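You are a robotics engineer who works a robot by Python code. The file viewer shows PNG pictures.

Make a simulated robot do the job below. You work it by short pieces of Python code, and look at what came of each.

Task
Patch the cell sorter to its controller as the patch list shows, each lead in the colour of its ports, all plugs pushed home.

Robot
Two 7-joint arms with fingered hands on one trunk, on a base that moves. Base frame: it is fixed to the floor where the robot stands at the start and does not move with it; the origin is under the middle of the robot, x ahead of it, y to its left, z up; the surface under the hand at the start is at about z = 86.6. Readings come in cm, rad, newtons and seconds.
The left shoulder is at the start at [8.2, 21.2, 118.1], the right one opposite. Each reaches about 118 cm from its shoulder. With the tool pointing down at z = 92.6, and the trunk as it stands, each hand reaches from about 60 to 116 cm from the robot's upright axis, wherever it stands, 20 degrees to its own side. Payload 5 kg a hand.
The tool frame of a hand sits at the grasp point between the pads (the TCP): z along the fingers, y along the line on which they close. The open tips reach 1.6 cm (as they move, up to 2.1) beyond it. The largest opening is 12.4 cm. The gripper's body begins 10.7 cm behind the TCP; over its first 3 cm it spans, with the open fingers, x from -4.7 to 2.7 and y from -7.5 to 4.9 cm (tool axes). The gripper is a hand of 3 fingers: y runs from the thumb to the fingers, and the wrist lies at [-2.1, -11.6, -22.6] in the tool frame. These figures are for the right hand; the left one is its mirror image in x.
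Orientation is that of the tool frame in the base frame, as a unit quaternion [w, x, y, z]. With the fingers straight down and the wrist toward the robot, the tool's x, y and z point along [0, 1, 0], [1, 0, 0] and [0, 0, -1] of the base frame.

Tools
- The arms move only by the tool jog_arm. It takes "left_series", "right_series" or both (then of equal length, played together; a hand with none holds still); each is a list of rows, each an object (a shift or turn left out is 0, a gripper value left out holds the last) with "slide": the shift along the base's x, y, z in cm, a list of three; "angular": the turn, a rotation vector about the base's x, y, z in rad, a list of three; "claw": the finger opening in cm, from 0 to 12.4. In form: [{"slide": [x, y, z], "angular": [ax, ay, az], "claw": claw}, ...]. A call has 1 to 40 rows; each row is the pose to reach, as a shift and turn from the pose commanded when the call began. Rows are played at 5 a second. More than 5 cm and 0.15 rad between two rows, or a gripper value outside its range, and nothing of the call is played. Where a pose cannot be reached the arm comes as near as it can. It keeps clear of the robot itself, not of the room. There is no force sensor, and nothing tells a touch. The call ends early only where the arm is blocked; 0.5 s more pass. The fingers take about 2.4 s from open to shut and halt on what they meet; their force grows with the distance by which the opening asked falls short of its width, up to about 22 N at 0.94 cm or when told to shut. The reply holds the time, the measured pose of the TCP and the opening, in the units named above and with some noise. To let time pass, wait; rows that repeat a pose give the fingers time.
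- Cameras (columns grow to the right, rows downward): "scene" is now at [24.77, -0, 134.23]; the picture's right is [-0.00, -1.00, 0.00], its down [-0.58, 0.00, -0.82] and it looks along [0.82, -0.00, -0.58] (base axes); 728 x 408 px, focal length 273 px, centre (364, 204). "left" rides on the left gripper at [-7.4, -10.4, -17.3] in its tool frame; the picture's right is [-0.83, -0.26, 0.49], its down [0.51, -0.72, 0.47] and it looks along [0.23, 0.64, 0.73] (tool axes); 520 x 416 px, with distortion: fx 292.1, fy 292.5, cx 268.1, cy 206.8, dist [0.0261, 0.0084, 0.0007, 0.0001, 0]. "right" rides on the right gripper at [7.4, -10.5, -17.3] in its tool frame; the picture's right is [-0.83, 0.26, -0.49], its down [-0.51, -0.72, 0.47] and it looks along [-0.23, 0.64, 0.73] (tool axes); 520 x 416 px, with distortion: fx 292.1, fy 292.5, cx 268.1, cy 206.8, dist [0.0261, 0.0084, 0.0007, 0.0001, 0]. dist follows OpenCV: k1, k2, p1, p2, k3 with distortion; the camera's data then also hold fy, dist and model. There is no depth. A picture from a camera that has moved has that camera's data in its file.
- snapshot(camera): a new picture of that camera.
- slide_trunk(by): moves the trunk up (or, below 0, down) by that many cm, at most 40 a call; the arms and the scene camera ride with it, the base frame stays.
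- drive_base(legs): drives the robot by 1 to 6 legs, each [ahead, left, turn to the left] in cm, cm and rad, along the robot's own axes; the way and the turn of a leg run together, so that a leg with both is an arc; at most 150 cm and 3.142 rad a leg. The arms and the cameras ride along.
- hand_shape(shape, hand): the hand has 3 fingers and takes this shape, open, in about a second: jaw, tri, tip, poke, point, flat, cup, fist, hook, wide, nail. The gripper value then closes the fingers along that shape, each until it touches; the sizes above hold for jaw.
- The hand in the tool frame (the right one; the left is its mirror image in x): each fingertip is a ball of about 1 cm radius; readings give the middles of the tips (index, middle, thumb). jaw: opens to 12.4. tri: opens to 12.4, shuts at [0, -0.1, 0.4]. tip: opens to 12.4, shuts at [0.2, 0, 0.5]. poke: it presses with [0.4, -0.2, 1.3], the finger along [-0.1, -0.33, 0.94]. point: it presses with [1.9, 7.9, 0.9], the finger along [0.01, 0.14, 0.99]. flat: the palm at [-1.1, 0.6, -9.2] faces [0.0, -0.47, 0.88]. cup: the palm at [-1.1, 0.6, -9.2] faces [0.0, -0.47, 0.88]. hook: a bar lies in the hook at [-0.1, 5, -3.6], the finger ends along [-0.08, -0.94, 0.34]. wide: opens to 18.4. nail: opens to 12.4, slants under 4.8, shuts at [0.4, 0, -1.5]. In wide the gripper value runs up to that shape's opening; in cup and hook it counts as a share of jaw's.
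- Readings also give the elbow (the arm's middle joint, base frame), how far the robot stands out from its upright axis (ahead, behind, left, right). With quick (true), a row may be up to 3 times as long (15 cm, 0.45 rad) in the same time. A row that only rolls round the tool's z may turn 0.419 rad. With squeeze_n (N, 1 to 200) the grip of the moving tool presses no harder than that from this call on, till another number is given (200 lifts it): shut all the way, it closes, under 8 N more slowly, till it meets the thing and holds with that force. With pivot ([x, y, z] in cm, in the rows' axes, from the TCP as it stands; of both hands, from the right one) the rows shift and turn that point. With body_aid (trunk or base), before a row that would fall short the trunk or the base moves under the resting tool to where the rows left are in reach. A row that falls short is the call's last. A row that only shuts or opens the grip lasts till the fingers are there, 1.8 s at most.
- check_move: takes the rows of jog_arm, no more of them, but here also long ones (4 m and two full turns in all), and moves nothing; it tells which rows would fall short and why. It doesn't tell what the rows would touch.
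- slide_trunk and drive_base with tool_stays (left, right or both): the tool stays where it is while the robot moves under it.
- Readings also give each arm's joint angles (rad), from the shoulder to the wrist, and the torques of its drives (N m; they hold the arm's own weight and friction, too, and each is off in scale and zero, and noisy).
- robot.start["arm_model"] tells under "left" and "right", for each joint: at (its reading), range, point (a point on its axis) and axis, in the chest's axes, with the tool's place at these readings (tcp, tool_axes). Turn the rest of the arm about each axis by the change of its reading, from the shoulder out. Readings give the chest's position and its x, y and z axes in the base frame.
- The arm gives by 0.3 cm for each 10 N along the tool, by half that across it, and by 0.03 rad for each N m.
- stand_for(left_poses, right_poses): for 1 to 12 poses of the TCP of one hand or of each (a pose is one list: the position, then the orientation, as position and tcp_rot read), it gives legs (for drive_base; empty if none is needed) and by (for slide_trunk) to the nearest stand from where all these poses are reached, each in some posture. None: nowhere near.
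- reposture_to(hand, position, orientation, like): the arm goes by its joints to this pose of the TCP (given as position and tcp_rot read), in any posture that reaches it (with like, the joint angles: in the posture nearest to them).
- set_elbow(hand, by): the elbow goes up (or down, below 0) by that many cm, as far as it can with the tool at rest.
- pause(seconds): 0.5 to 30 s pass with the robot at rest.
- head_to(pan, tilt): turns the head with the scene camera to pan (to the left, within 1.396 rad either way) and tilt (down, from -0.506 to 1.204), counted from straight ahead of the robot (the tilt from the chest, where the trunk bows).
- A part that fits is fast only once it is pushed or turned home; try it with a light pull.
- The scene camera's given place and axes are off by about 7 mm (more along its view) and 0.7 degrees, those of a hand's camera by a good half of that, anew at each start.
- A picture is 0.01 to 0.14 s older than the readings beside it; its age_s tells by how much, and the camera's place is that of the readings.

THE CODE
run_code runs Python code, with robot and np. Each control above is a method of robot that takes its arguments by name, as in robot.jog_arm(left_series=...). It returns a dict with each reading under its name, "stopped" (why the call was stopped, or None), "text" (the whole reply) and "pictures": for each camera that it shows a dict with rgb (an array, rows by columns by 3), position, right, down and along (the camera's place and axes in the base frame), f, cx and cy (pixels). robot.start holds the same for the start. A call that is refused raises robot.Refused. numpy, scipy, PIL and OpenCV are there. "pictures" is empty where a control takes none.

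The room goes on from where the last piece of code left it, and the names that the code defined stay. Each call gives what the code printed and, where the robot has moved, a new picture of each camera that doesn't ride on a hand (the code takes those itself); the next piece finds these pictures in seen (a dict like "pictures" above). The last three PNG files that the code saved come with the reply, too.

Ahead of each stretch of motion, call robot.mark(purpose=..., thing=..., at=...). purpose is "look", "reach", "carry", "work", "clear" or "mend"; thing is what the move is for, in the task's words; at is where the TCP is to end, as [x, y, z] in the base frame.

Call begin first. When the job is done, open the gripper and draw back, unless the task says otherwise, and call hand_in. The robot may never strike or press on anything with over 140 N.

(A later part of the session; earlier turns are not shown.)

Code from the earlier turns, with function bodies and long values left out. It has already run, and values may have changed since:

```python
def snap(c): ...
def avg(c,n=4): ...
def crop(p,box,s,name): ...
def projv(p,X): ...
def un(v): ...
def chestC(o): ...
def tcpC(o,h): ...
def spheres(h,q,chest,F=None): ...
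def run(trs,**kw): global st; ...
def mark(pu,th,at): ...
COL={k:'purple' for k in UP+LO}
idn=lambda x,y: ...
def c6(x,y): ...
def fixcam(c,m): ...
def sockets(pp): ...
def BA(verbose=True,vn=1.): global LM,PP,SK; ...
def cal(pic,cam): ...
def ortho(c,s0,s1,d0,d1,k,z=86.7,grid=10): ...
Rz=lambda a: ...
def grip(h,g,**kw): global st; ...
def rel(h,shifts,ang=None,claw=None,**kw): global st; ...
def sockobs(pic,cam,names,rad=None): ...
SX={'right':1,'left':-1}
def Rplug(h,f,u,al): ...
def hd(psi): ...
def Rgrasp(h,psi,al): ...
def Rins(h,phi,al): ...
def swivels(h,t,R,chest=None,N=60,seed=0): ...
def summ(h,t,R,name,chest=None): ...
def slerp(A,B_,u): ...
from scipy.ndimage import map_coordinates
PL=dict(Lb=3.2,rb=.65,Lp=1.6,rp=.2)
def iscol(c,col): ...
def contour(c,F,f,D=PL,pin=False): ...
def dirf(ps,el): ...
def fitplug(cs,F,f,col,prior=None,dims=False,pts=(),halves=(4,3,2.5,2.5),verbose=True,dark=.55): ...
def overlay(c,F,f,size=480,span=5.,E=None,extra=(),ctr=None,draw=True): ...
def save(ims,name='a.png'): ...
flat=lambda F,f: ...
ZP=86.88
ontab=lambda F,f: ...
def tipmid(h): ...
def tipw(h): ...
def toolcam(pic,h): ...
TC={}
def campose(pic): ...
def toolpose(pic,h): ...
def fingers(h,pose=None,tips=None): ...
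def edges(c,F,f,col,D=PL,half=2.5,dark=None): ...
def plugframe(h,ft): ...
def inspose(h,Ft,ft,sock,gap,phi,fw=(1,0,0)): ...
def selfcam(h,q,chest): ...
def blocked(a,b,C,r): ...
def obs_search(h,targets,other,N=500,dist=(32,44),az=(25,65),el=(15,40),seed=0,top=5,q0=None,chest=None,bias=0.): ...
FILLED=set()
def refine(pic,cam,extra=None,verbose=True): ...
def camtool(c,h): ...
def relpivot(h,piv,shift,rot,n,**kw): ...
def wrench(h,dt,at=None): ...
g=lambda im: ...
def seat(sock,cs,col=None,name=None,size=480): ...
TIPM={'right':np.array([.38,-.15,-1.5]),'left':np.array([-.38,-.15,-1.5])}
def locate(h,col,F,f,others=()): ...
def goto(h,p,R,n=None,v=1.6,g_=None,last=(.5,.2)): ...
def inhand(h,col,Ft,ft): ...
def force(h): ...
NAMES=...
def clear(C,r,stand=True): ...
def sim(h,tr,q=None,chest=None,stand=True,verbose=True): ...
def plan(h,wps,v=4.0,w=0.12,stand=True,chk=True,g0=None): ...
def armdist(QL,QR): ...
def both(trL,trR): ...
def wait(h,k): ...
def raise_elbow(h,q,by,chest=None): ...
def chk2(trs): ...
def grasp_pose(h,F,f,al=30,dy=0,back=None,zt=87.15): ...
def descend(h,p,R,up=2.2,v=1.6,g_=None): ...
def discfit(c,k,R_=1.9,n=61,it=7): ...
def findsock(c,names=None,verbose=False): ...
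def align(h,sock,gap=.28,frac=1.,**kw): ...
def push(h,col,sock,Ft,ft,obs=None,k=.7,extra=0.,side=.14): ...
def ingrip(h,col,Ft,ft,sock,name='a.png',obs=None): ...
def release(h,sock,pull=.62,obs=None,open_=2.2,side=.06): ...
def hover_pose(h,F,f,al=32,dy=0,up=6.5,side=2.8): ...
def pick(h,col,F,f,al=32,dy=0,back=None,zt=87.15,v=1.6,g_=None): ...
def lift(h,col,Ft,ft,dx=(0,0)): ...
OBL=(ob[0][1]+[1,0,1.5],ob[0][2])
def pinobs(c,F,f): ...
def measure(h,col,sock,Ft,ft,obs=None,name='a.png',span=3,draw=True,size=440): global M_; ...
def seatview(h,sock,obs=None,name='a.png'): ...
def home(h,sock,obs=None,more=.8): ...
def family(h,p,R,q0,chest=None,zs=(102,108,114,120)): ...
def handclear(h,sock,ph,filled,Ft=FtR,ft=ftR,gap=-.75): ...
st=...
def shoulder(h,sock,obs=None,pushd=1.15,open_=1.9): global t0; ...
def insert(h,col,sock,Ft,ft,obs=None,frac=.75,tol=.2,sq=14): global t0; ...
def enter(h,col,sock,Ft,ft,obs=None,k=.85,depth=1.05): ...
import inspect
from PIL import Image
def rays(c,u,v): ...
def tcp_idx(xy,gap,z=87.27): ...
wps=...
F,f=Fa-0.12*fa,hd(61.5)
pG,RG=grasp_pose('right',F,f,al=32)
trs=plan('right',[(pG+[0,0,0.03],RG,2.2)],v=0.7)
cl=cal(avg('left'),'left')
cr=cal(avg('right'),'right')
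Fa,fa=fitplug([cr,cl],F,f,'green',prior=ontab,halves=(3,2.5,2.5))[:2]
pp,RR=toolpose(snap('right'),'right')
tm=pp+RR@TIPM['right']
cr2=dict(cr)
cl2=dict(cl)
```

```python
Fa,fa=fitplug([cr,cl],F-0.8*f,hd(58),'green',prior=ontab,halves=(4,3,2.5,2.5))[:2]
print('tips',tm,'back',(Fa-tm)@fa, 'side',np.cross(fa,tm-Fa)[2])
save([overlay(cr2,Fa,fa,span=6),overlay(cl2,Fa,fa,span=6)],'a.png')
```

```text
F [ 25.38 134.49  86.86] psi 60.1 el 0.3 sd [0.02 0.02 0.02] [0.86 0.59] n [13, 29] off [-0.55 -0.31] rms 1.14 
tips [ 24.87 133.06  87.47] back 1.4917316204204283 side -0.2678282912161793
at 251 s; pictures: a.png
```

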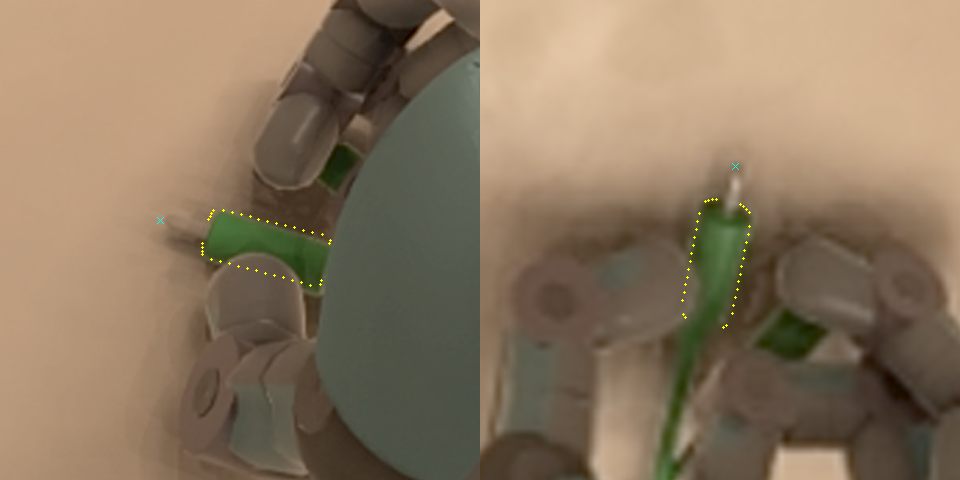

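```python
F,f=Fa,fa
p0_,R0_=toolpose(snap('right'),'right'); tm=p0_+R0_@TIPM['right']
want=F-1.6*f; want[2]=87.17
d=want-tm; print(d)
_desc=descend
descend=lambda h,p,R,**k: rel(h,[d])
try:
    Ft,ft,i1=pick('right','green',F,f,back=1.6)
finally: descend=_desc
print(st['right_finger_gap'])
save([g(i1)],'a.png')
```

```text
[-0.28  0.04 -0.3 ]
moved [-0.21  0.12  0.06] asked [-0.28  0.04 -0.3 ] rot [-0.52 -0.44  0.17] gap 2.24  
tips off [0.11 0.13 0.34] [[0.5, 2.12, -1.37], [-1.3, -0.35, -5.67], [0.26, -2.21, -1.67]]
gap 0.69 [[0.75, 1.19, -1.56], [-1.39, -0.44, -6.48], [0.26, -1.47, -1.7]] None
F [ 25.35 134.52  86.88] psi 61.1 el -0.0 sd [0.02 0.01 0.02] [0.69 0.57] n [21] off [-0.1] rms 0.66 
in tool [ 1.37 -0.31 -0.36] [0.85 0.   0.53] back 1.44
0.69
at 254 s; pictures: scene, a.png
```

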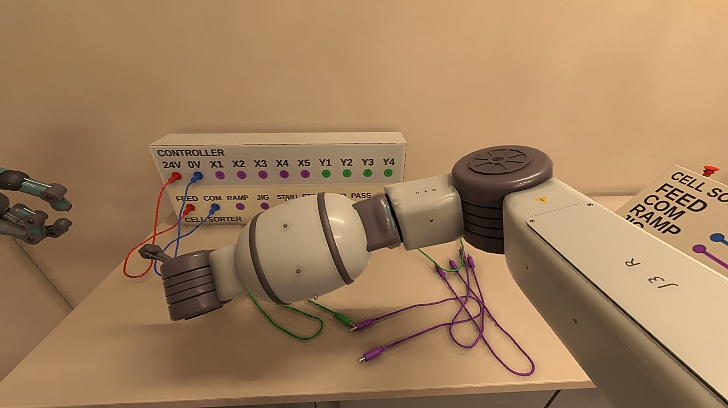

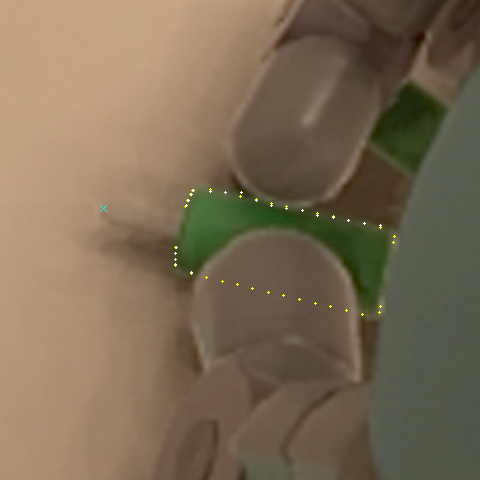

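```python
pi_,Ri=inspose('right',Ft,ft,SK['PASS'],1.0,15)
mark('carry','green plug to PASS',pi_)
Ft,ft,i2=lift('right','green',Ft,ft)
cl=cal(avg('left'),'left')
save([g(i2),g(cl['rgb'])],'a.png')
for ph in (0,10,15,20,25): print(handclear('right','PASS',ph,FILLED,Ft,ft,-1.05), handclear('right','PASS',ph,FILLED))
for ph in (5,15,22):
    pi_,Ri=inspose('right',Ft,ft,SK['PASS'],1.0,ph)
    print(ph,pi_)
    tr=plan('right',[(pi_-[6,-3,-2],Ri),(pi_-[3,0,-.1],Ri),(pi_,Ri)],chk=False)
    print(family('right',pi_,Ri,np.array(st['right_joint angles']),zs=(112,118,124,130)))
```

```text
moved [ 0.11 -0.06  3.55] asked [0 0 4] rot [0.24 0.41 0.02] gap 0.6  
in hand [ 1.42 -0.31 -0.54] [0.85 0.   0.53] back 1.39 n 16 gap 0.6
Traceback (most recent call last):
  File "code119", line 5, in <module>
    save([g(i2),g(cl['rgb'])],'a.png')
    ~~~~^^^^^^^^^^^^^^^^^^^^^^^^^^^^^^
  File "code25", line 72, in save
    def save(ims,name='a.png'): Image.fromarray(np.hstack(ims) if isinstance(ims,list) else ims).save(name)
                                                ~~~~~~~~~^^^^^
ValueError: all the input array dimensions except for the concatenation axis must match exactly, but along dimension 0, the array at index 0 has size 480 and the array at index 1 has size 416
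at 255 s; pictures: scene
```

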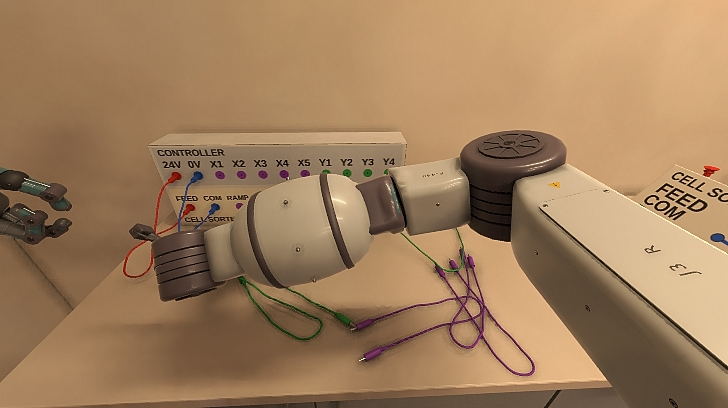

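```python
def save(ims,name='a.png'):
    if isinstance(ims,list):
        H=max(i.shape[0] for i in ims); ims=np.hstack([np.pad(np.asarray(i),((0,H-i.shape[0]),(0,0),(0,0))) for i in ims])
    Image.fromarray(ims).save(name)
save([g(i2),g(cl['rgb'])],'a.png')
for ph in (0,10,15,20,25): print(handclear('right','PASS',ph,FILLED,Ft,ft,-1.05), handclear('right','PASS',ph,FILLED))
for ph in (5,15,22):
    pi_,Ri=inspose('right',Ft,ft,SK['PASS'],1.0,ph)
    print(ph,pi_)
    tr=plan('right',[(pi_-[6,-3,-2],Ri),(pi_-[3,0,-.1],Ri),(pi_,Ri)],chk=False)
    print(family('right',pi_,Ri,np.array(st['right_joint angles']),zs=(112,118,124,130)))
```

```text
0: 1.0 tIP / cable 1.7 mPIP 0: 1.2 tIP / cable 2.1 tIP
10: 0.8 iDIP / cable 1.1 mPIP 10: 1.2 iDIP / cable 1.7 iDIP
15: 0.6 iDIP / cable 0.9 mPIP 15: 1.0 iDIP / cable 1.4 mPIP
20: 0.5 iDIP / cable 0.8 mPIP 20: 0.8 iDIP / cable 1.2 mPIP
25: 0.4 iPIP / cable 0.8 mPIP 25: 0.7 iDIP / cable 1.0 mPIP
5 [ 44.59 101.66  91.32]
right rows 11 err 0.000 lim 0.15 q [ 2.1   0.26 -1.72  1.43 -2.24  1.77 -0.24] elbow [  9.  74. 117.] {'table': (4.9, 0, 'tIP'), 'panel': (3.1, 10, 'iDIP'), 'plugs': (1.3, 10, 'iDIP')}
z112 q5 -2.40 q6 1.86 q7 -0.34 | z118 q5 -2.20 q6 1.74 q7 -0.22 | z124 q5 -2.03 q6 1.61 q7 -0.15 | z130 q5 -1.84 q6 1.45 q7 -0.08
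15 [ 44.59 101.88  91.3 ]
right rows 12 err 0.000 lim 0.24 q [ 2.07  0.32 -1.64  1.47 -2.2   1.67 -0.21] elbow [  8.  70. 116.] {'table': (4.8, 0, 'mDIP'), 'panel': (3.1, 11, 'iDIP'), 'plugs': (0.9, 11, 'iDIP')}
z112 q5 -2.31 q6 1.75 q7 -0.27 | z118 q5 -2.13 q6 1.62 q7 -0.17 | z124 q5 -1.98 q6 1.49 q7 -0.11 | z130 q5 -1.82 q6 1.33 q7 -0.05
22 [ 44.59 102.03  91.31]
right rows 12 err 0.000 lim 0.31 q [ 2.05  0.37 -1.59  1.5  -2.17  1.6  -0.19] elbow [  7.  68. 115.] {'table': (4.8, 0, 'mDIP'), 'panel': (3.1, 11, 'iDIP'), 'plugs': (0.8, 11, 'iDIP')}
z112 q5 -2.25 q6 1.66 q7 -0.23 | z118 q5 -2.09 q6 1.53 q7 -0.14 | z124 q5 -1.95 q6 1.40 q7 -0.08 | z130 q5 -1.79 q6 1.24 q7 -0.03
at 255 s; pictures: a.png
```

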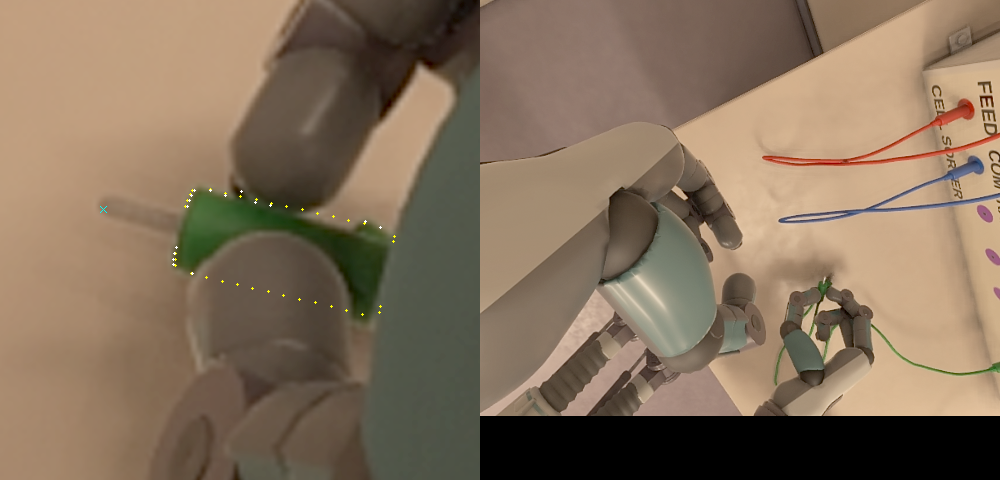

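```python
pi_,Ri=inspose('right',Ft,ft,SK['PASS'],1.0,15)
p_,R_=tcpC(st,'right')
trR=plan('right',[(np.array([25.,122,94.5]),slerp(R_,Ri,.4)),(np.array([30.,106,94.5]),slerp(R_,Ri,.85)),(pi_-[7,0,-1.5],Ri),(pi_-[3,0,-.1],Ri),(pi_,Ri)])
Q=sim('right',trR,verbose=False)[0]
oth=[spheres('right',Q[-1],chestC(st))]
out=obs_search('left',[SK['PASS']-[.6,0,0]],oth,N=1500,az=(58,78),el=(18,45),dist=(30,46))
print(OBL)
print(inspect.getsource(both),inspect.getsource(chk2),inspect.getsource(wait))
```

```text
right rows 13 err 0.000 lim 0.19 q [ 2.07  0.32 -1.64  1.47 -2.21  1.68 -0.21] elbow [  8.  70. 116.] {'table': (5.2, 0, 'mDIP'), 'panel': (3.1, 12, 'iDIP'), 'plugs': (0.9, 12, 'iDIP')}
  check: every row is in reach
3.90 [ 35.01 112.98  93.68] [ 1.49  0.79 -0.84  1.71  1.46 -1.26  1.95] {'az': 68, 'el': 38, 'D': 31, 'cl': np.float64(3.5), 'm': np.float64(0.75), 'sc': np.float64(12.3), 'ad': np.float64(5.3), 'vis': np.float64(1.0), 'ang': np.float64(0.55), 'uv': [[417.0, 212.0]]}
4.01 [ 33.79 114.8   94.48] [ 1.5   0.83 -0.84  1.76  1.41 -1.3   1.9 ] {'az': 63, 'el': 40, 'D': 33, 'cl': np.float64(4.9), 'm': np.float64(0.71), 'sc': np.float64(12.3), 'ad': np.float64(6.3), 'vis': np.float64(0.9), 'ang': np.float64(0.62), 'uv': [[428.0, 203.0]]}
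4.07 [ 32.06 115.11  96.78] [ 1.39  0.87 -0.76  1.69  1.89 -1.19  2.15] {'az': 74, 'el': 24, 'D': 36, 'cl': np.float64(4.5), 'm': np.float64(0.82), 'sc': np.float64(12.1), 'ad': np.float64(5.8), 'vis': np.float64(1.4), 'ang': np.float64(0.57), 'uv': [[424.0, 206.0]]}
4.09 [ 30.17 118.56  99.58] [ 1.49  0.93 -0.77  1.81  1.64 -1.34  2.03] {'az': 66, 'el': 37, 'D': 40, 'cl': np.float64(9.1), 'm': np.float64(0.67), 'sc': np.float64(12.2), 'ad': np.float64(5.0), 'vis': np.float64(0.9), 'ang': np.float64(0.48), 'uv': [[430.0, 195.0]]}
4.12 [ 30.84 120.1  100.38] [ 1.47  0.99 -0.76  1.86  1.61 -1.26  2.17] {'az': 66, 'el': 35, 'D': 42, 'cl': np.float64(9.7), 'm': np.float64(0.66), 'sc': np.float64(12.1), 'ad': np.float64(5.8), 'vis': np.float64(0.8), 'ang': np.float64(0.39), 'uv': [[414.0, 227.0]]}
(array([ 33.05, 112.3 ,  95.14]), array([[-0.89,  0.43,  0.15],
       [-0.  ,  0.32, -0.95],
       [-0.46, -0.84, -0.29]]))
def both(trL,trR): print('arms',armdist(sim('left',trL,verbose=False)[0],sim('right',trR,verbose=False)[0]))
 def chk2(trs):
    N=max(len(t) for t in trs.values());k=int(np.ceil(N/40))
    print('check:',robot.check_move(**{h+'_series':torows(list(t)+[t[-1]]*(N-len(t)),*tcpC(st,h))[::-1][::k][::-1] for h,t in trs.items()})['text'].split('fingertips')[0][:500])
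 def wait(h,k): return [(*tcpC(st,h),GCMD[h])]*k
at 255 s; pictures: scene
```

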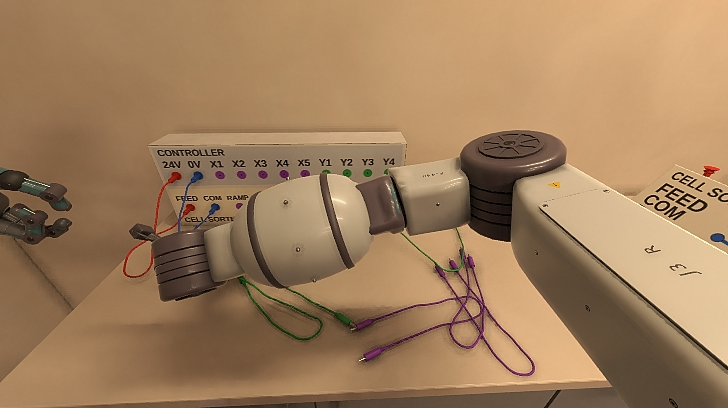

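```python
def los(h,p,R,T): 
    v=un(np.array(T)-(p+R@TC[h][0])); return v
vr=los('right',pi_,Ri,SK['PASS']); print('right cam az,el',np.degrees(np.arctan2(-vr[1],vr[0])),np.degrees(np.arcsin(-vr[2])))
out2=obs_search('left',[SK['PASS']-[.6,0,0]],oth,N=2500,az=(25,80),el=(5,28),dist=(30,46),top=0)
L=[]
for o in out2:
    vl=los('left',o[1],o[2],SK['PASS']); a=np.degrees(np.arccos(vl@vr)); 
    a2=np.degrees(abs(np.arctan2(vl[2],-vl[1])-np.arctan2(vr[2],-vr[1])))
    L.append((o[0]-a/15,a,a2,o))
L.sort(key=lambda x:x[0])
for l in L[:8]: print('%.2f ang %.0f inplane %.0f'%l[:3],l[3][1],l[3][3],{k:(float(v) if k!='uv' else v) for k,v in l[3][4].items()})
```

```text
right cam az,el 40.48154827217252 67.22689019676447
0.62 ang 66 inplane 68 [ 33.02 123.58 100.76] [ 1.27  0.93 -0.67  1.53  2.48 -1.23  2.34] {'az': 78.0, 'el': 7.0, 'D': 43.0, 'cl': 4.2, 'm': 0.38, 'sc': 11.7, 'ad': 9.3, 'vis': 2.3, 'ang': 1.17, 'uv': [[413.0, 197.0]]}
0.64 ang 65 inplane 67 [ 36.9  116.8  102.62] [ 1.33  0.8  -0.67  1.52  2.41 -1.14  2.62] {'az': 79.0, 'el': 8.0, 'D': 36.0, 'cl': 4.5, 'm': 0.38, 'sc': 11.0, 'ad': 4.2, 'vis': 2.3, 'ang': 1.32, 'uv': [[399.0, 185.0]]}
0.67 ang 62 inplane 65 [ 31.77 118.59 102.38] [ 1.27  0.89 -0.67  1.61  2.46 -1.15  2.31] {'az': 76.0, 'el': 10.0, 'D': 39.0, 'cl': 4.7, 'm': 0.4, 'sc': 11.8, 'ad': 4.2, 'vis': 2.0, 'ang': 1.17, 'uv': [[431.0, 163.0]]}
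0.76 ang 58 inplane 60 [ 34.52 118.01 101.51] [ 1.34  0.89 -0.69  1.62  2.24 -1.11  2.47] {'az': 77.0, 'el': 14.0, 'D': 39.0, 'cl': 4.6, 'm': 0.53, 'sc': 11.5, 'ad': 4.8, 'vis': 1.9, 'ang': 1.01, 'uv': [[390.0, 200.0]]}
0.82 ang 57 inplane 61 [ 29.74 118.63 100.87] [ 1.21  0.97 -0.69  1.72  2.37 -0.97  1.93] {'az': 72.0, 'el': 14.0, 'D': 41.0, 'cl': 4.9, 'm': 0.5, 'sc': 12.2, 'ad': 5.1, 'vis': 1.5, 'ang': 0.99, 'uv': [[390.0, 144.0]]}
0.88 ang 58 inplane 60 [ 30.11 123.53 101.83] [ 1.25  1.02 -0.68  1.67  2.39 -1.11  2.07] {'az': 75.0, 'el': 14.0, 'D': 45.0, 'cl': 4.9, 'm': 0.48, 'sc': 12.2, 'ad': 8.4, 'vis': 1.7, 'ang': 0.95, 'uv': [[401.0, 172.0]]}
0.95 ang 48 inplane 49 [ 38.1  113.71  96.25] [ 1.4   0.82 -0.78  1.67  1.69 -1.02  2.28] {'az': 76.0, 'el': 25.0, 'D': 34.0, 'cl': 4.1, 'm': 0.72, 'sc': 11.9, 'ad': 4.6, 'vis': 1.6, 'ang': 0.55, 'uv': [[351.0, 247.0]]}
0.96 ang 58 inplane 61 [ 29.81 121.8  101.84] [ 1.2   1.02 -0.68  1.73  2.42 -0.97  1.96] {'az': 72.0, 'el': 13.0, 'D': 44.0, 'cl': 6.3, 'm': 0.44, 'sc': 12.2, 'ad': 7.0, 'vis': 1.6, 'ang': 1.0, 'uv': [[382.0, 153.0]]}
at 255 s; pictures: none, as the robot has not moved
```

```python
ob=out[2][1:3]
def looppts(k):
    s=SK[k]; 
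    if s[2]>100: P=[(44,0,102.5),(41,0,102),(38,0,100),(35,0,96.5),(32,0,92.5),(29,0,89)]
    else: P=[(44,0,92.5),(41,0,92),(38,0,91),(35,0,89.5),(32,0,88)]
    return np.array(P)+[0,s[1],0]
def cabclear(h,tr,ks):
    Qs=sim(h,tr,verbose=False)[0];P=np.vstack([looppts(k) for k in ks]);best=(99,)
    for i,q in enumerate(Qs):
        C,r=spheres(h,q,chestC(st));D=np.linalg.norm(C[:,None]-P[None],axis=2)-r[:,None]
        if D.min()<best[0]: j=np.unravel_index(D.argmin(),D.shape);best=(round(D.min(),1),i,NAMES[j[0]],P[j[1]])
    print('cables',h,best)
pl_,Rl_=tcpC(st,'left')
trL=wait('left',2)+plan('left',[(np.array([24.,130,104]),slerp(Rl_,ob[1],.6)),ob],chk=False)
both(trL,trR); cabclear('left',trL,['24V','0V','FEED','COM']); chk2({'left':trL,'right':trR})
```

```text
left rows 11 err 0.000 lim 0.44 q [ 1.4   0.88 -0.77  1.69  1.89 -1.18  2.15] elbow [ -9. 160.  99.] {'table': (4.5, 10, 'iPIP')}
arms (6.5, 12, 'tIP', 'w1')
cables left (np.float64(6.8), 12, 'w2', array([ 38.  , 145.69, 100.  ]))
check: every row is in reach
left
at 255 s; pictures: scene
```

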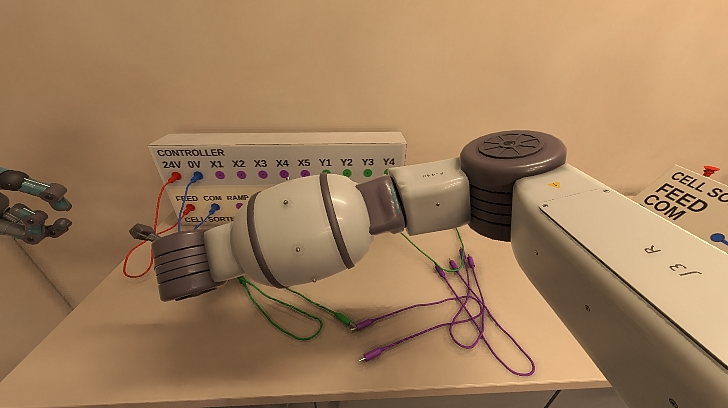

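```python
mark('carry','green plug to PASS',pi_)
run({'left':trL,'right':trR},squeeze_n=8)
Ft,ft,i3=inhand('right','green',Ft,ft)
Ft,ft=measure('right','green','PASS',Ft,ft)
save([g(M_['cs'][0]['rgb']),g(M_['cs'][1]['rgb'])],'b.png')
```

```text
left miss [ 0.02 -0.16  0.1 ] rot [ 0.2   0.12 -0.14]
right miss [-0.02  0.2   0.07] rot [ 0.07 -0.08 -0.14]
left p [ 32.09 114.96  96.88] z [ 0.04 -1.    0.03] x [-1.   -0.04 -0.05] gap 2.22 q [ 1.41  0.88 -0.79  1.69  1.9  -1.19  2.15] elb [ -8.25 160.36  98.92]
right p [ 44.57 102.08  91.37] z [ 0.53  0.22 -0.82] x [ 0.85 -0.14  0.51] gap 0.59 q [ 2.12  0.32 -1.7   1.47 -2.15  1.64 -0.18] elb [  8.59  70.86 117.68]
in hand [ 1.38 -0.32 -0.48] [0.9  0.   0.43] back 1.34 n 16 gap 0.59
socks [4, 3] n [15, 1] pin [4, 0] TIP [-1.02  0.27  0.38] (body only [-1.02  0.26  0.37] ) dir [0.26 9.07] in tool [ 1.45 -0.42 -0.57] [ 0.92 -0.04  0.39] gap 0.59
at 259 s; pictures: scene, a.png, b.png
```

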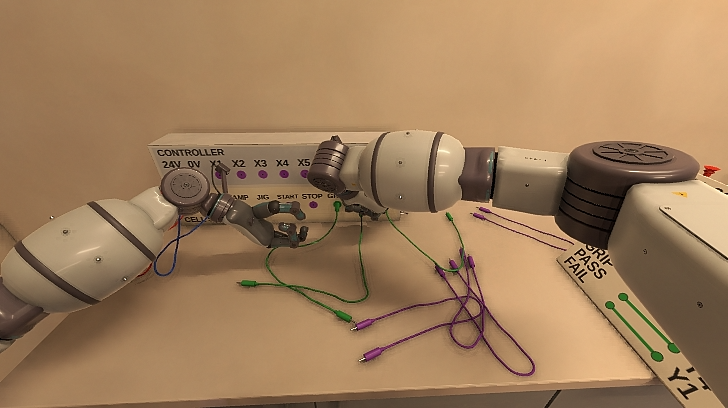

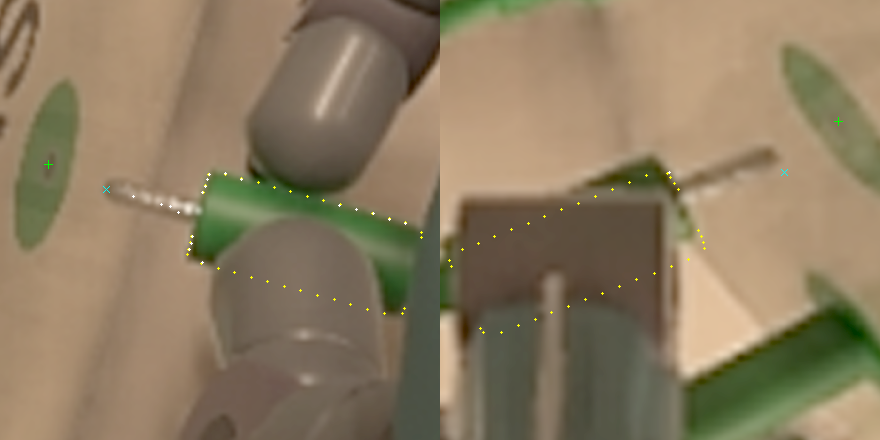

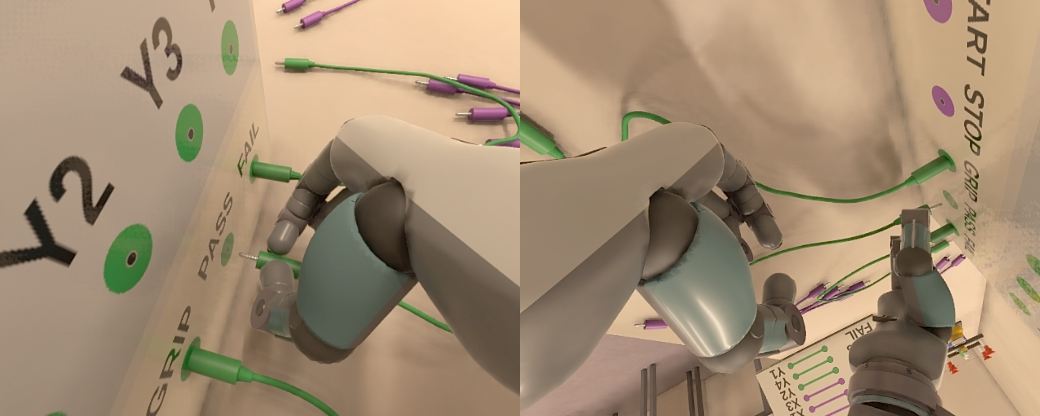

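```python
def pinobs(c,F,f):
    ax=un(projv(c,F+f)-projv(c,F));nr=np.array([-ax[1],ax[0]]);k=c['f']/((F-c['position'])@c['along']);t=np.linspace(-.5,.5,31)
    v=un(c['position']-F);hid=PL['rb']*abs(v@f)/np.sqrt(1-(v@f)**2) if v@f<0 else 0
    best=[]
    for sh in(0,.15,-.15,.3,-.3):
        out=[]
        for u in np.arange(hid+.25,1.16,.13):
            uv=projv(c,F+f*u)+sh*k*nr;S=uv+t[:,None]*k*nr
            pr=np.stack([map_coordinates(c['rgb'][...,j].astype(float),[S[:,1],S[:,0]],order=1,mode='nearest') for j in range(3)],-1)
            a,b=pr[:4].mean(0),pr[-4:].mean(0)
            if np.linalg.norm(a-b)>14:continue
            dv=np.linalg.norm(pr-(a+(b-a)*(t[:,None]+.45)/.9),axis=1);m=dv.max()
            if m<22:continue
            j=np.where(dv>min(.5*m,20))[0];w=t[j[-1]]-t[j[0]]
            if .22<w<.52:out.append((u,uv+(t[j[0]]+t[j[-1]])/2*k*nr,nr))
        if len(out)>len(best)+(1 if best else 0):best=out
    return best
Ft,ft=measure('right','green','PASS',Ft,ft,span=2.2)
```

```text
socks [4, 3] n [15, 3] pin [3, 7] TIP [-0.97  0.17  0.01] (body only [-1.03  0.27  0.43] ) dir [-0.44  6.49] in tool [ 1.33 -0.25 -0.31] [ 0.9  -0.02  0.43] gap 0.59
at 259 s; pictures: a.png
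```

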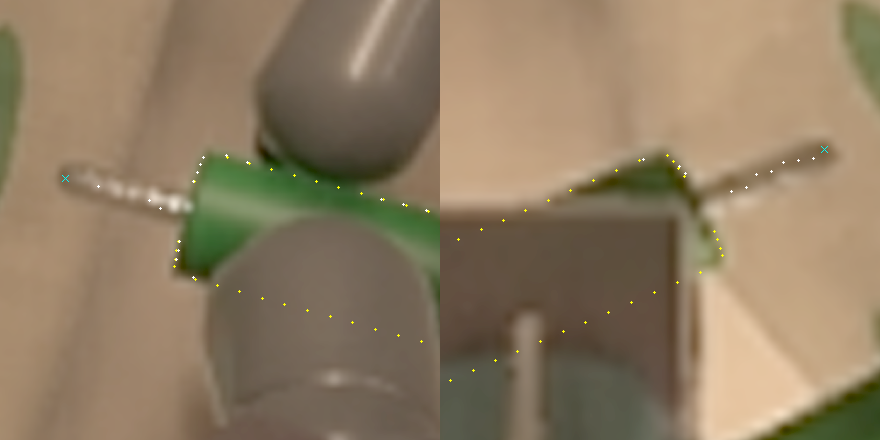

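```python
src=inspect.getsource(measure).replace("M_=dict(cs=cs,","M_=dict(n=[len(e_)+len(p_) for e_,p_ in zip(fitplug.E,po)],cs=cs,")
exec(src)
src2=inspect.getsource(insert).replace("min(len(e_) for e_ in fitplug.E)<8","min(M_['n'])<6")
exec(src2)
SRC={'measure':src,'insert':src2}
mark('work','green plug into PASS',tcpC(st,'right')[0]+[1.8,0,0])
align('right','PASS',gap=.38,frac=.75,squeeze_n=14)
Ft,ft=measure('right','green','PASS',Ft,ft,span=2.2);t0=np.array(st['right_joint torques'])
```

```text
moved [ 0.44 -0.17  0.37] asked [ 0.5  -0.18  0.19] rot [0.15 4.78 0.45] gap 0.45  
socks [4, 2] n [15, 7] pin [7, 6] TIP [-0.4  -0.02  0.  ] (body only [-0.41 -0.03  0.02] ) dir [-0.95  3.68] in tool [ 1.37 -0.22 -0.25] [ 0.92 -0.01  0.4 ] gap 0.45
at 261 s; pictures: scene, a.png
```

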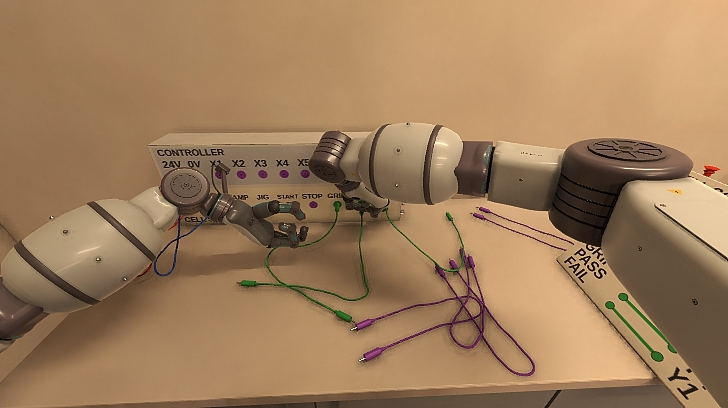

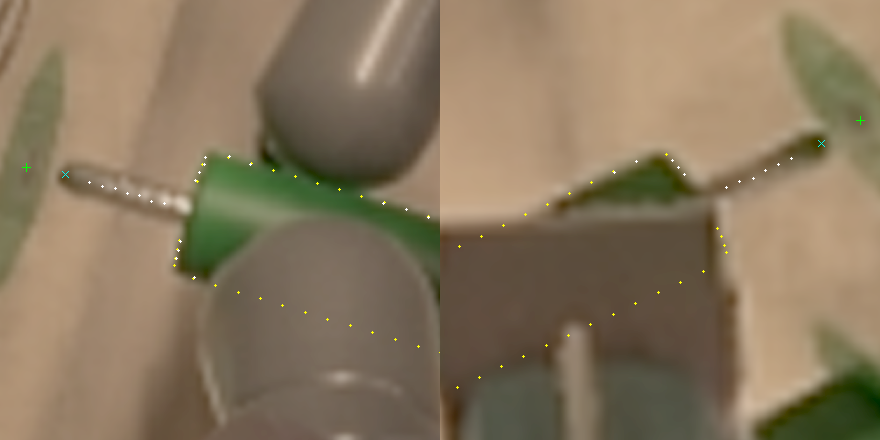

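```python
Ft,ft,ok=enter('right','green','PASS',Ft,ft)
print(ok)
```

```text
moved [ 1.4   0.03 -0.18] asked [ 1.45  0.02 -0.  ] rot [0.03 0.12 0.13] gap 0.48  
force [2.78 0.41 0.02] j7 0.02
face [-0.8  -0.04 -0.18] dir [0.53 1.22] back 0.99 n [7, 7] gap 0.48
False
at 262 s; pictures: scene, b.png
```

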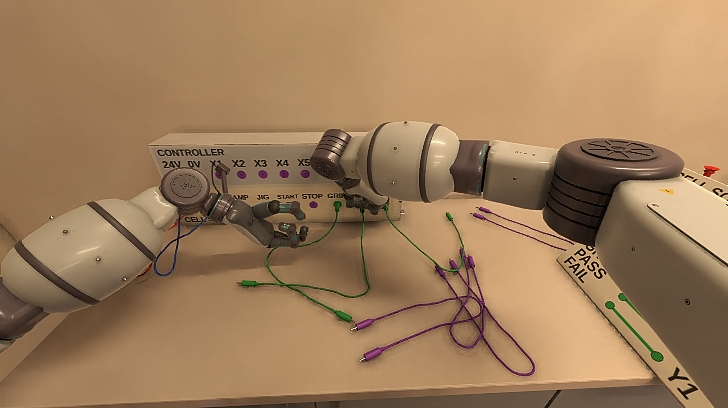

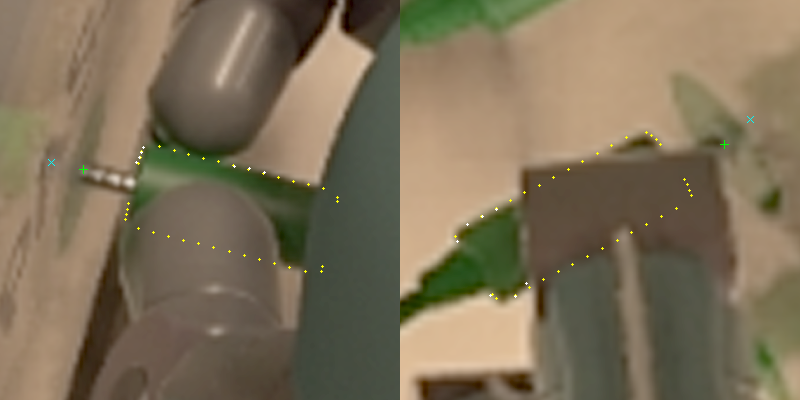

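```python
Ft,ft=ingrip('right','green',Ft,ft,'PASS','b.png')
print(st['right_fingertips'])
```

```text
face [-0.8  -0.04 -0.17] dir [0.1  0.94] back 1.00 n [6, 6] gap 0.48
[[0.64, 1.23, -1.35], [-1.32, -0.31, -7.17], [0.25, -1.49, -1.54]]
at 262 s; pictures: b.png
```

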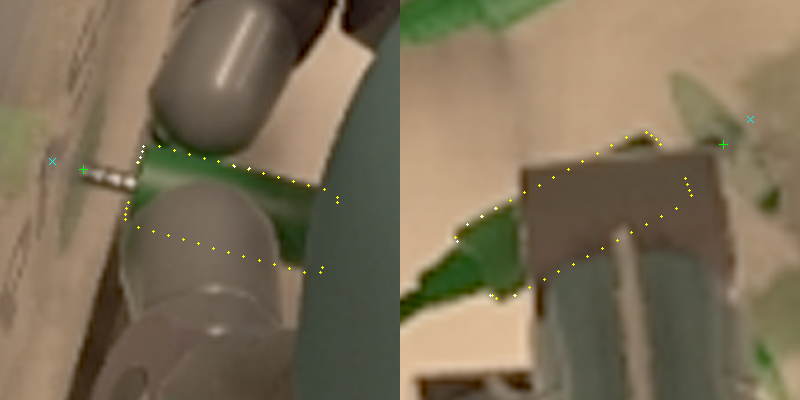

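```python
rel('right',[[0,0.03,0.2],[0.22,0.03,0.2],[0.42,0.03,0.2]],squeeze_n=18);force('right')
Ft,ft=ingrip('right','green',Ft,ft,'PASS','b.png')
```

```text
moved [ 0.33 -0.05  0.23] asked [0.42 0.03 0.2 ] rot [ 0.14 -0.19 -0.15] gap 0.41  
force [6.22 1.45 1.67] j7 0.11
face [-0.58 -0.02 -0.05] dir [-1.01 -0.23] back 0.96 n [6, 8] gap 0.41
at 263 s; pictures: scene, b.png
```

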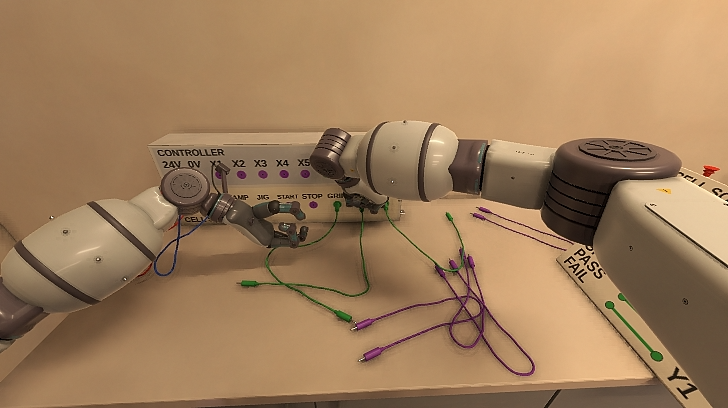

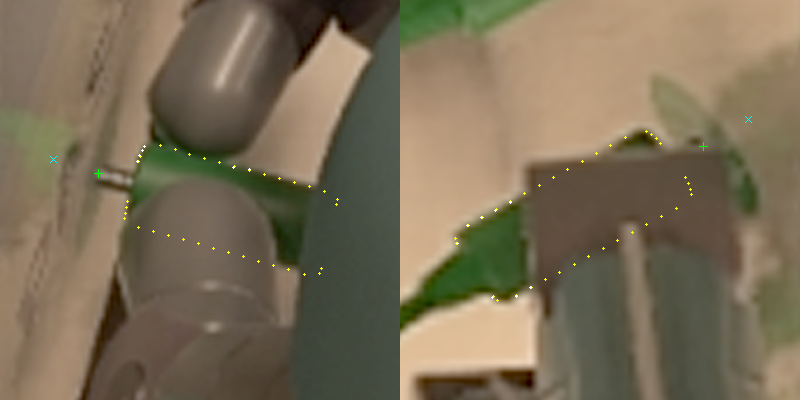

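```python
SRC['shoulder']='''def shoulder(h,sock,obs=None,pushd=None,open_=1.9):
    col=COL[sock];global t0
    gp=float(np.clip(-ingrip.face[0],.35,.8));pushd=pushd or gp+.8
    mark('work',col+' plug in '+sock+', press home',tcpC(st,h)[0]-[.4,0,0])
    grip(h,open_)
    c=refine(avg(h,2),h,verbose=False);p0,R0=camtool(c,h);tm=p0+R0@(TIPM[h]+[0,0,.2])
    d=SK[sock]-[3.4+gp,0,0]-tm;print('regrip shift',d)
    if d[0]<-1.6: rel(h,[d*[.4,.3,.3],d*[.8,.6,.6],d],claw=[open_,open_,1.55])
    else: rel(h,[d*[.6,.4,.4],d],claw=[open_,1.55])
    grip(h,0,squeeze_n=20);t0=np.array(st[h+'_joint torques'])
    rel(h,[[x*pushd,-SX[h]*.1*x*x,0] for x in(.28,.56,.82,1)]);F_=force(h);seatview(h,sock,obs,'c.png');return F_
'''
exec(SRC['shoulder'])
shoulder('right','PASS')
```

```text
gap 1.87 [[0.52, 1.95, -1.4], [-1.28, -0.47, -5.85], [0.23, -2.14, -1.66]] None
regrip shift [-2.73  0.19 -0.51]
moved [-2.78  0.03 -0.44] asked [-2.73  0.19 -0.51] rot [ 0.19 -0.04 -0.12] gap 1.5  
gap 0.28 [[0.59, 1.14, -1.36], [-1.19, -0.36, -6.39], [0.31, -1.36, -1.61]] None
moved [0.81 0.06 0.2 ] asked [ 1.38 -0.1   0.  ] rot [0. 0. 0.] gap 0.19  
force [16.58  4.1   0.06] j7 -0.02
at 268 s; pictures: scene, c.png
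```

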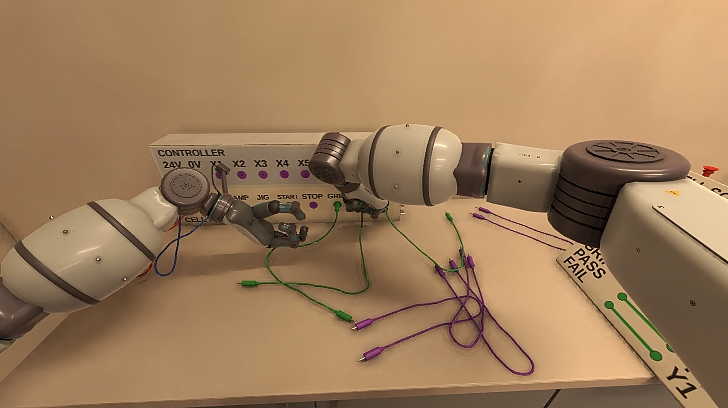

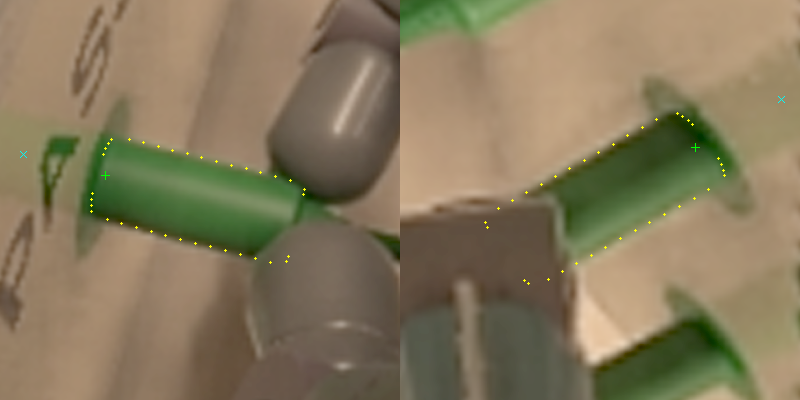

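```python
_edges=edges
SRC['seat']='''def seat(sock,cs,col=None,name=None,size=480):
    global edges
    col=col or COL[sock];best=None
    def e2(c,F,f,col,D=PL,half=2.5,dark=None):
        kd=contour(c,F,f,D)[2];return [e for e in _edges(c,F,f,col,D,half,dark) if kd[e[0]]!=1]
    edges=e2
    try:
        for g0 in(0,.25,.5):
            F,f=fitplug(cs,SK[sock]-[g0,0,0],[1,0,0],col,halves=(2.5,2.5),verbose=False,prior=lambda F,f:np.r_[(F-SK[sock])[1:]/.05,f[1:]/.02])
            kinds=contour(cs[0],F,f)[2];nr=sum(kinds[i]==2 for e_ in fitplug.E for i,_,_ in e_)
            if best is None or nr>best[0]:best=(nr,F,f,fitplug.E)
    finally: edges=_edges
    nr,F,f,E=best;print(sock,'gap %.2f'%(SK[sock]-F)[0],'rear edge pts',nr)
    return [g(overlay(c,SK[sock],np.array([1.,0,0]),span=2.6,extra=[SK[sock]],ctr=SK[sock]-[1.3,0,0],E=e_,size=size)) for c,e_ in zip(cs,E)]
'''
exec(SRC['seat'])
save(release('right','PASS',pull=.7,side=.06))
cs_=[refine(avg(k,3),k,verbose=False) for k in('right','left')]
save(seat('GRIP',cs_,size=400),'b.png')
save(seat('FAIL',cs_,size=400),'c.png')
```

```text
moved [-0.02 -0.31 -0.14] asked [-0.7   0.06  0.  ] rot [ 0.08  0.06 -0.34] gap 0.01  
force [ 1.79  6.03 -0.68] j7 -0.25
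gap 2.42 [[0.52, 2.2, -1.5], [-1.34, -0.44, -5.73], [0.29, -2.23, -1.69]] None
PASS gap 0.02 rear edge pts 3
GRIP gap 0.05 rear edge pts 8
FAIL gap 0.02 rear edge pts 2
at 270 s; pictures: scene, a.png, b.png, c.png
```

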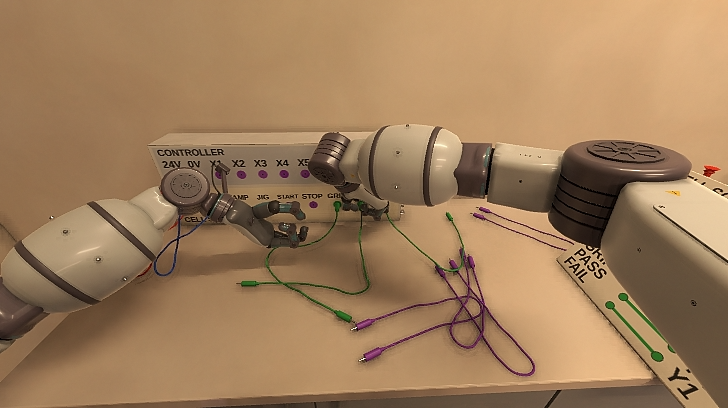

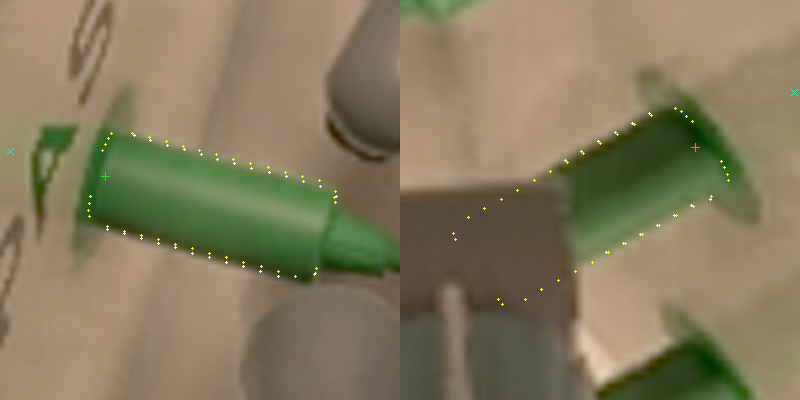

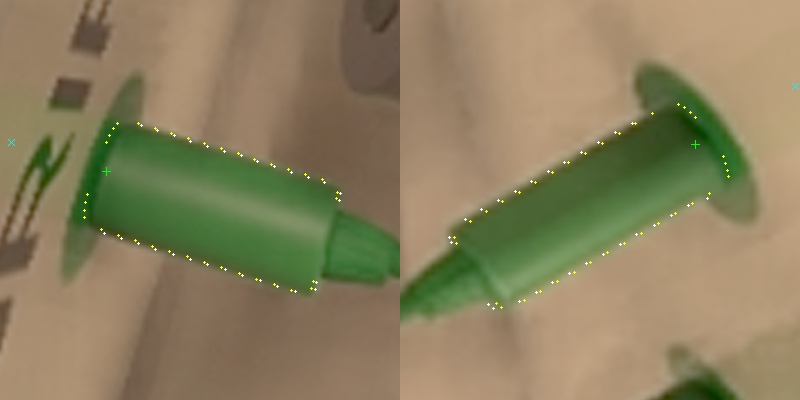

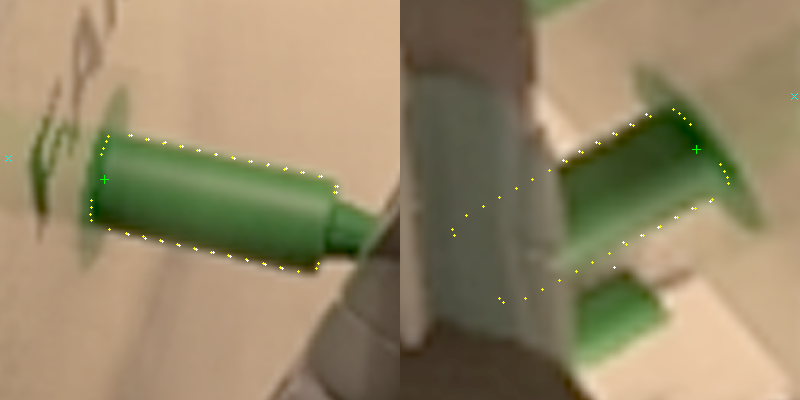

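```python
cs=cal(avg('scene',6),'scene')
save([ortho(cs,55,140,-2,52,12,grid=5)],'a.png')
save([g(cs_[0]['rgb']),g(cs_[1]['rgb'])],'b.png')
crop(cs,(225,230,400,345),6,'c.png')
```

```text
at 270 s; pictures: a.png, b.png, c.png
```

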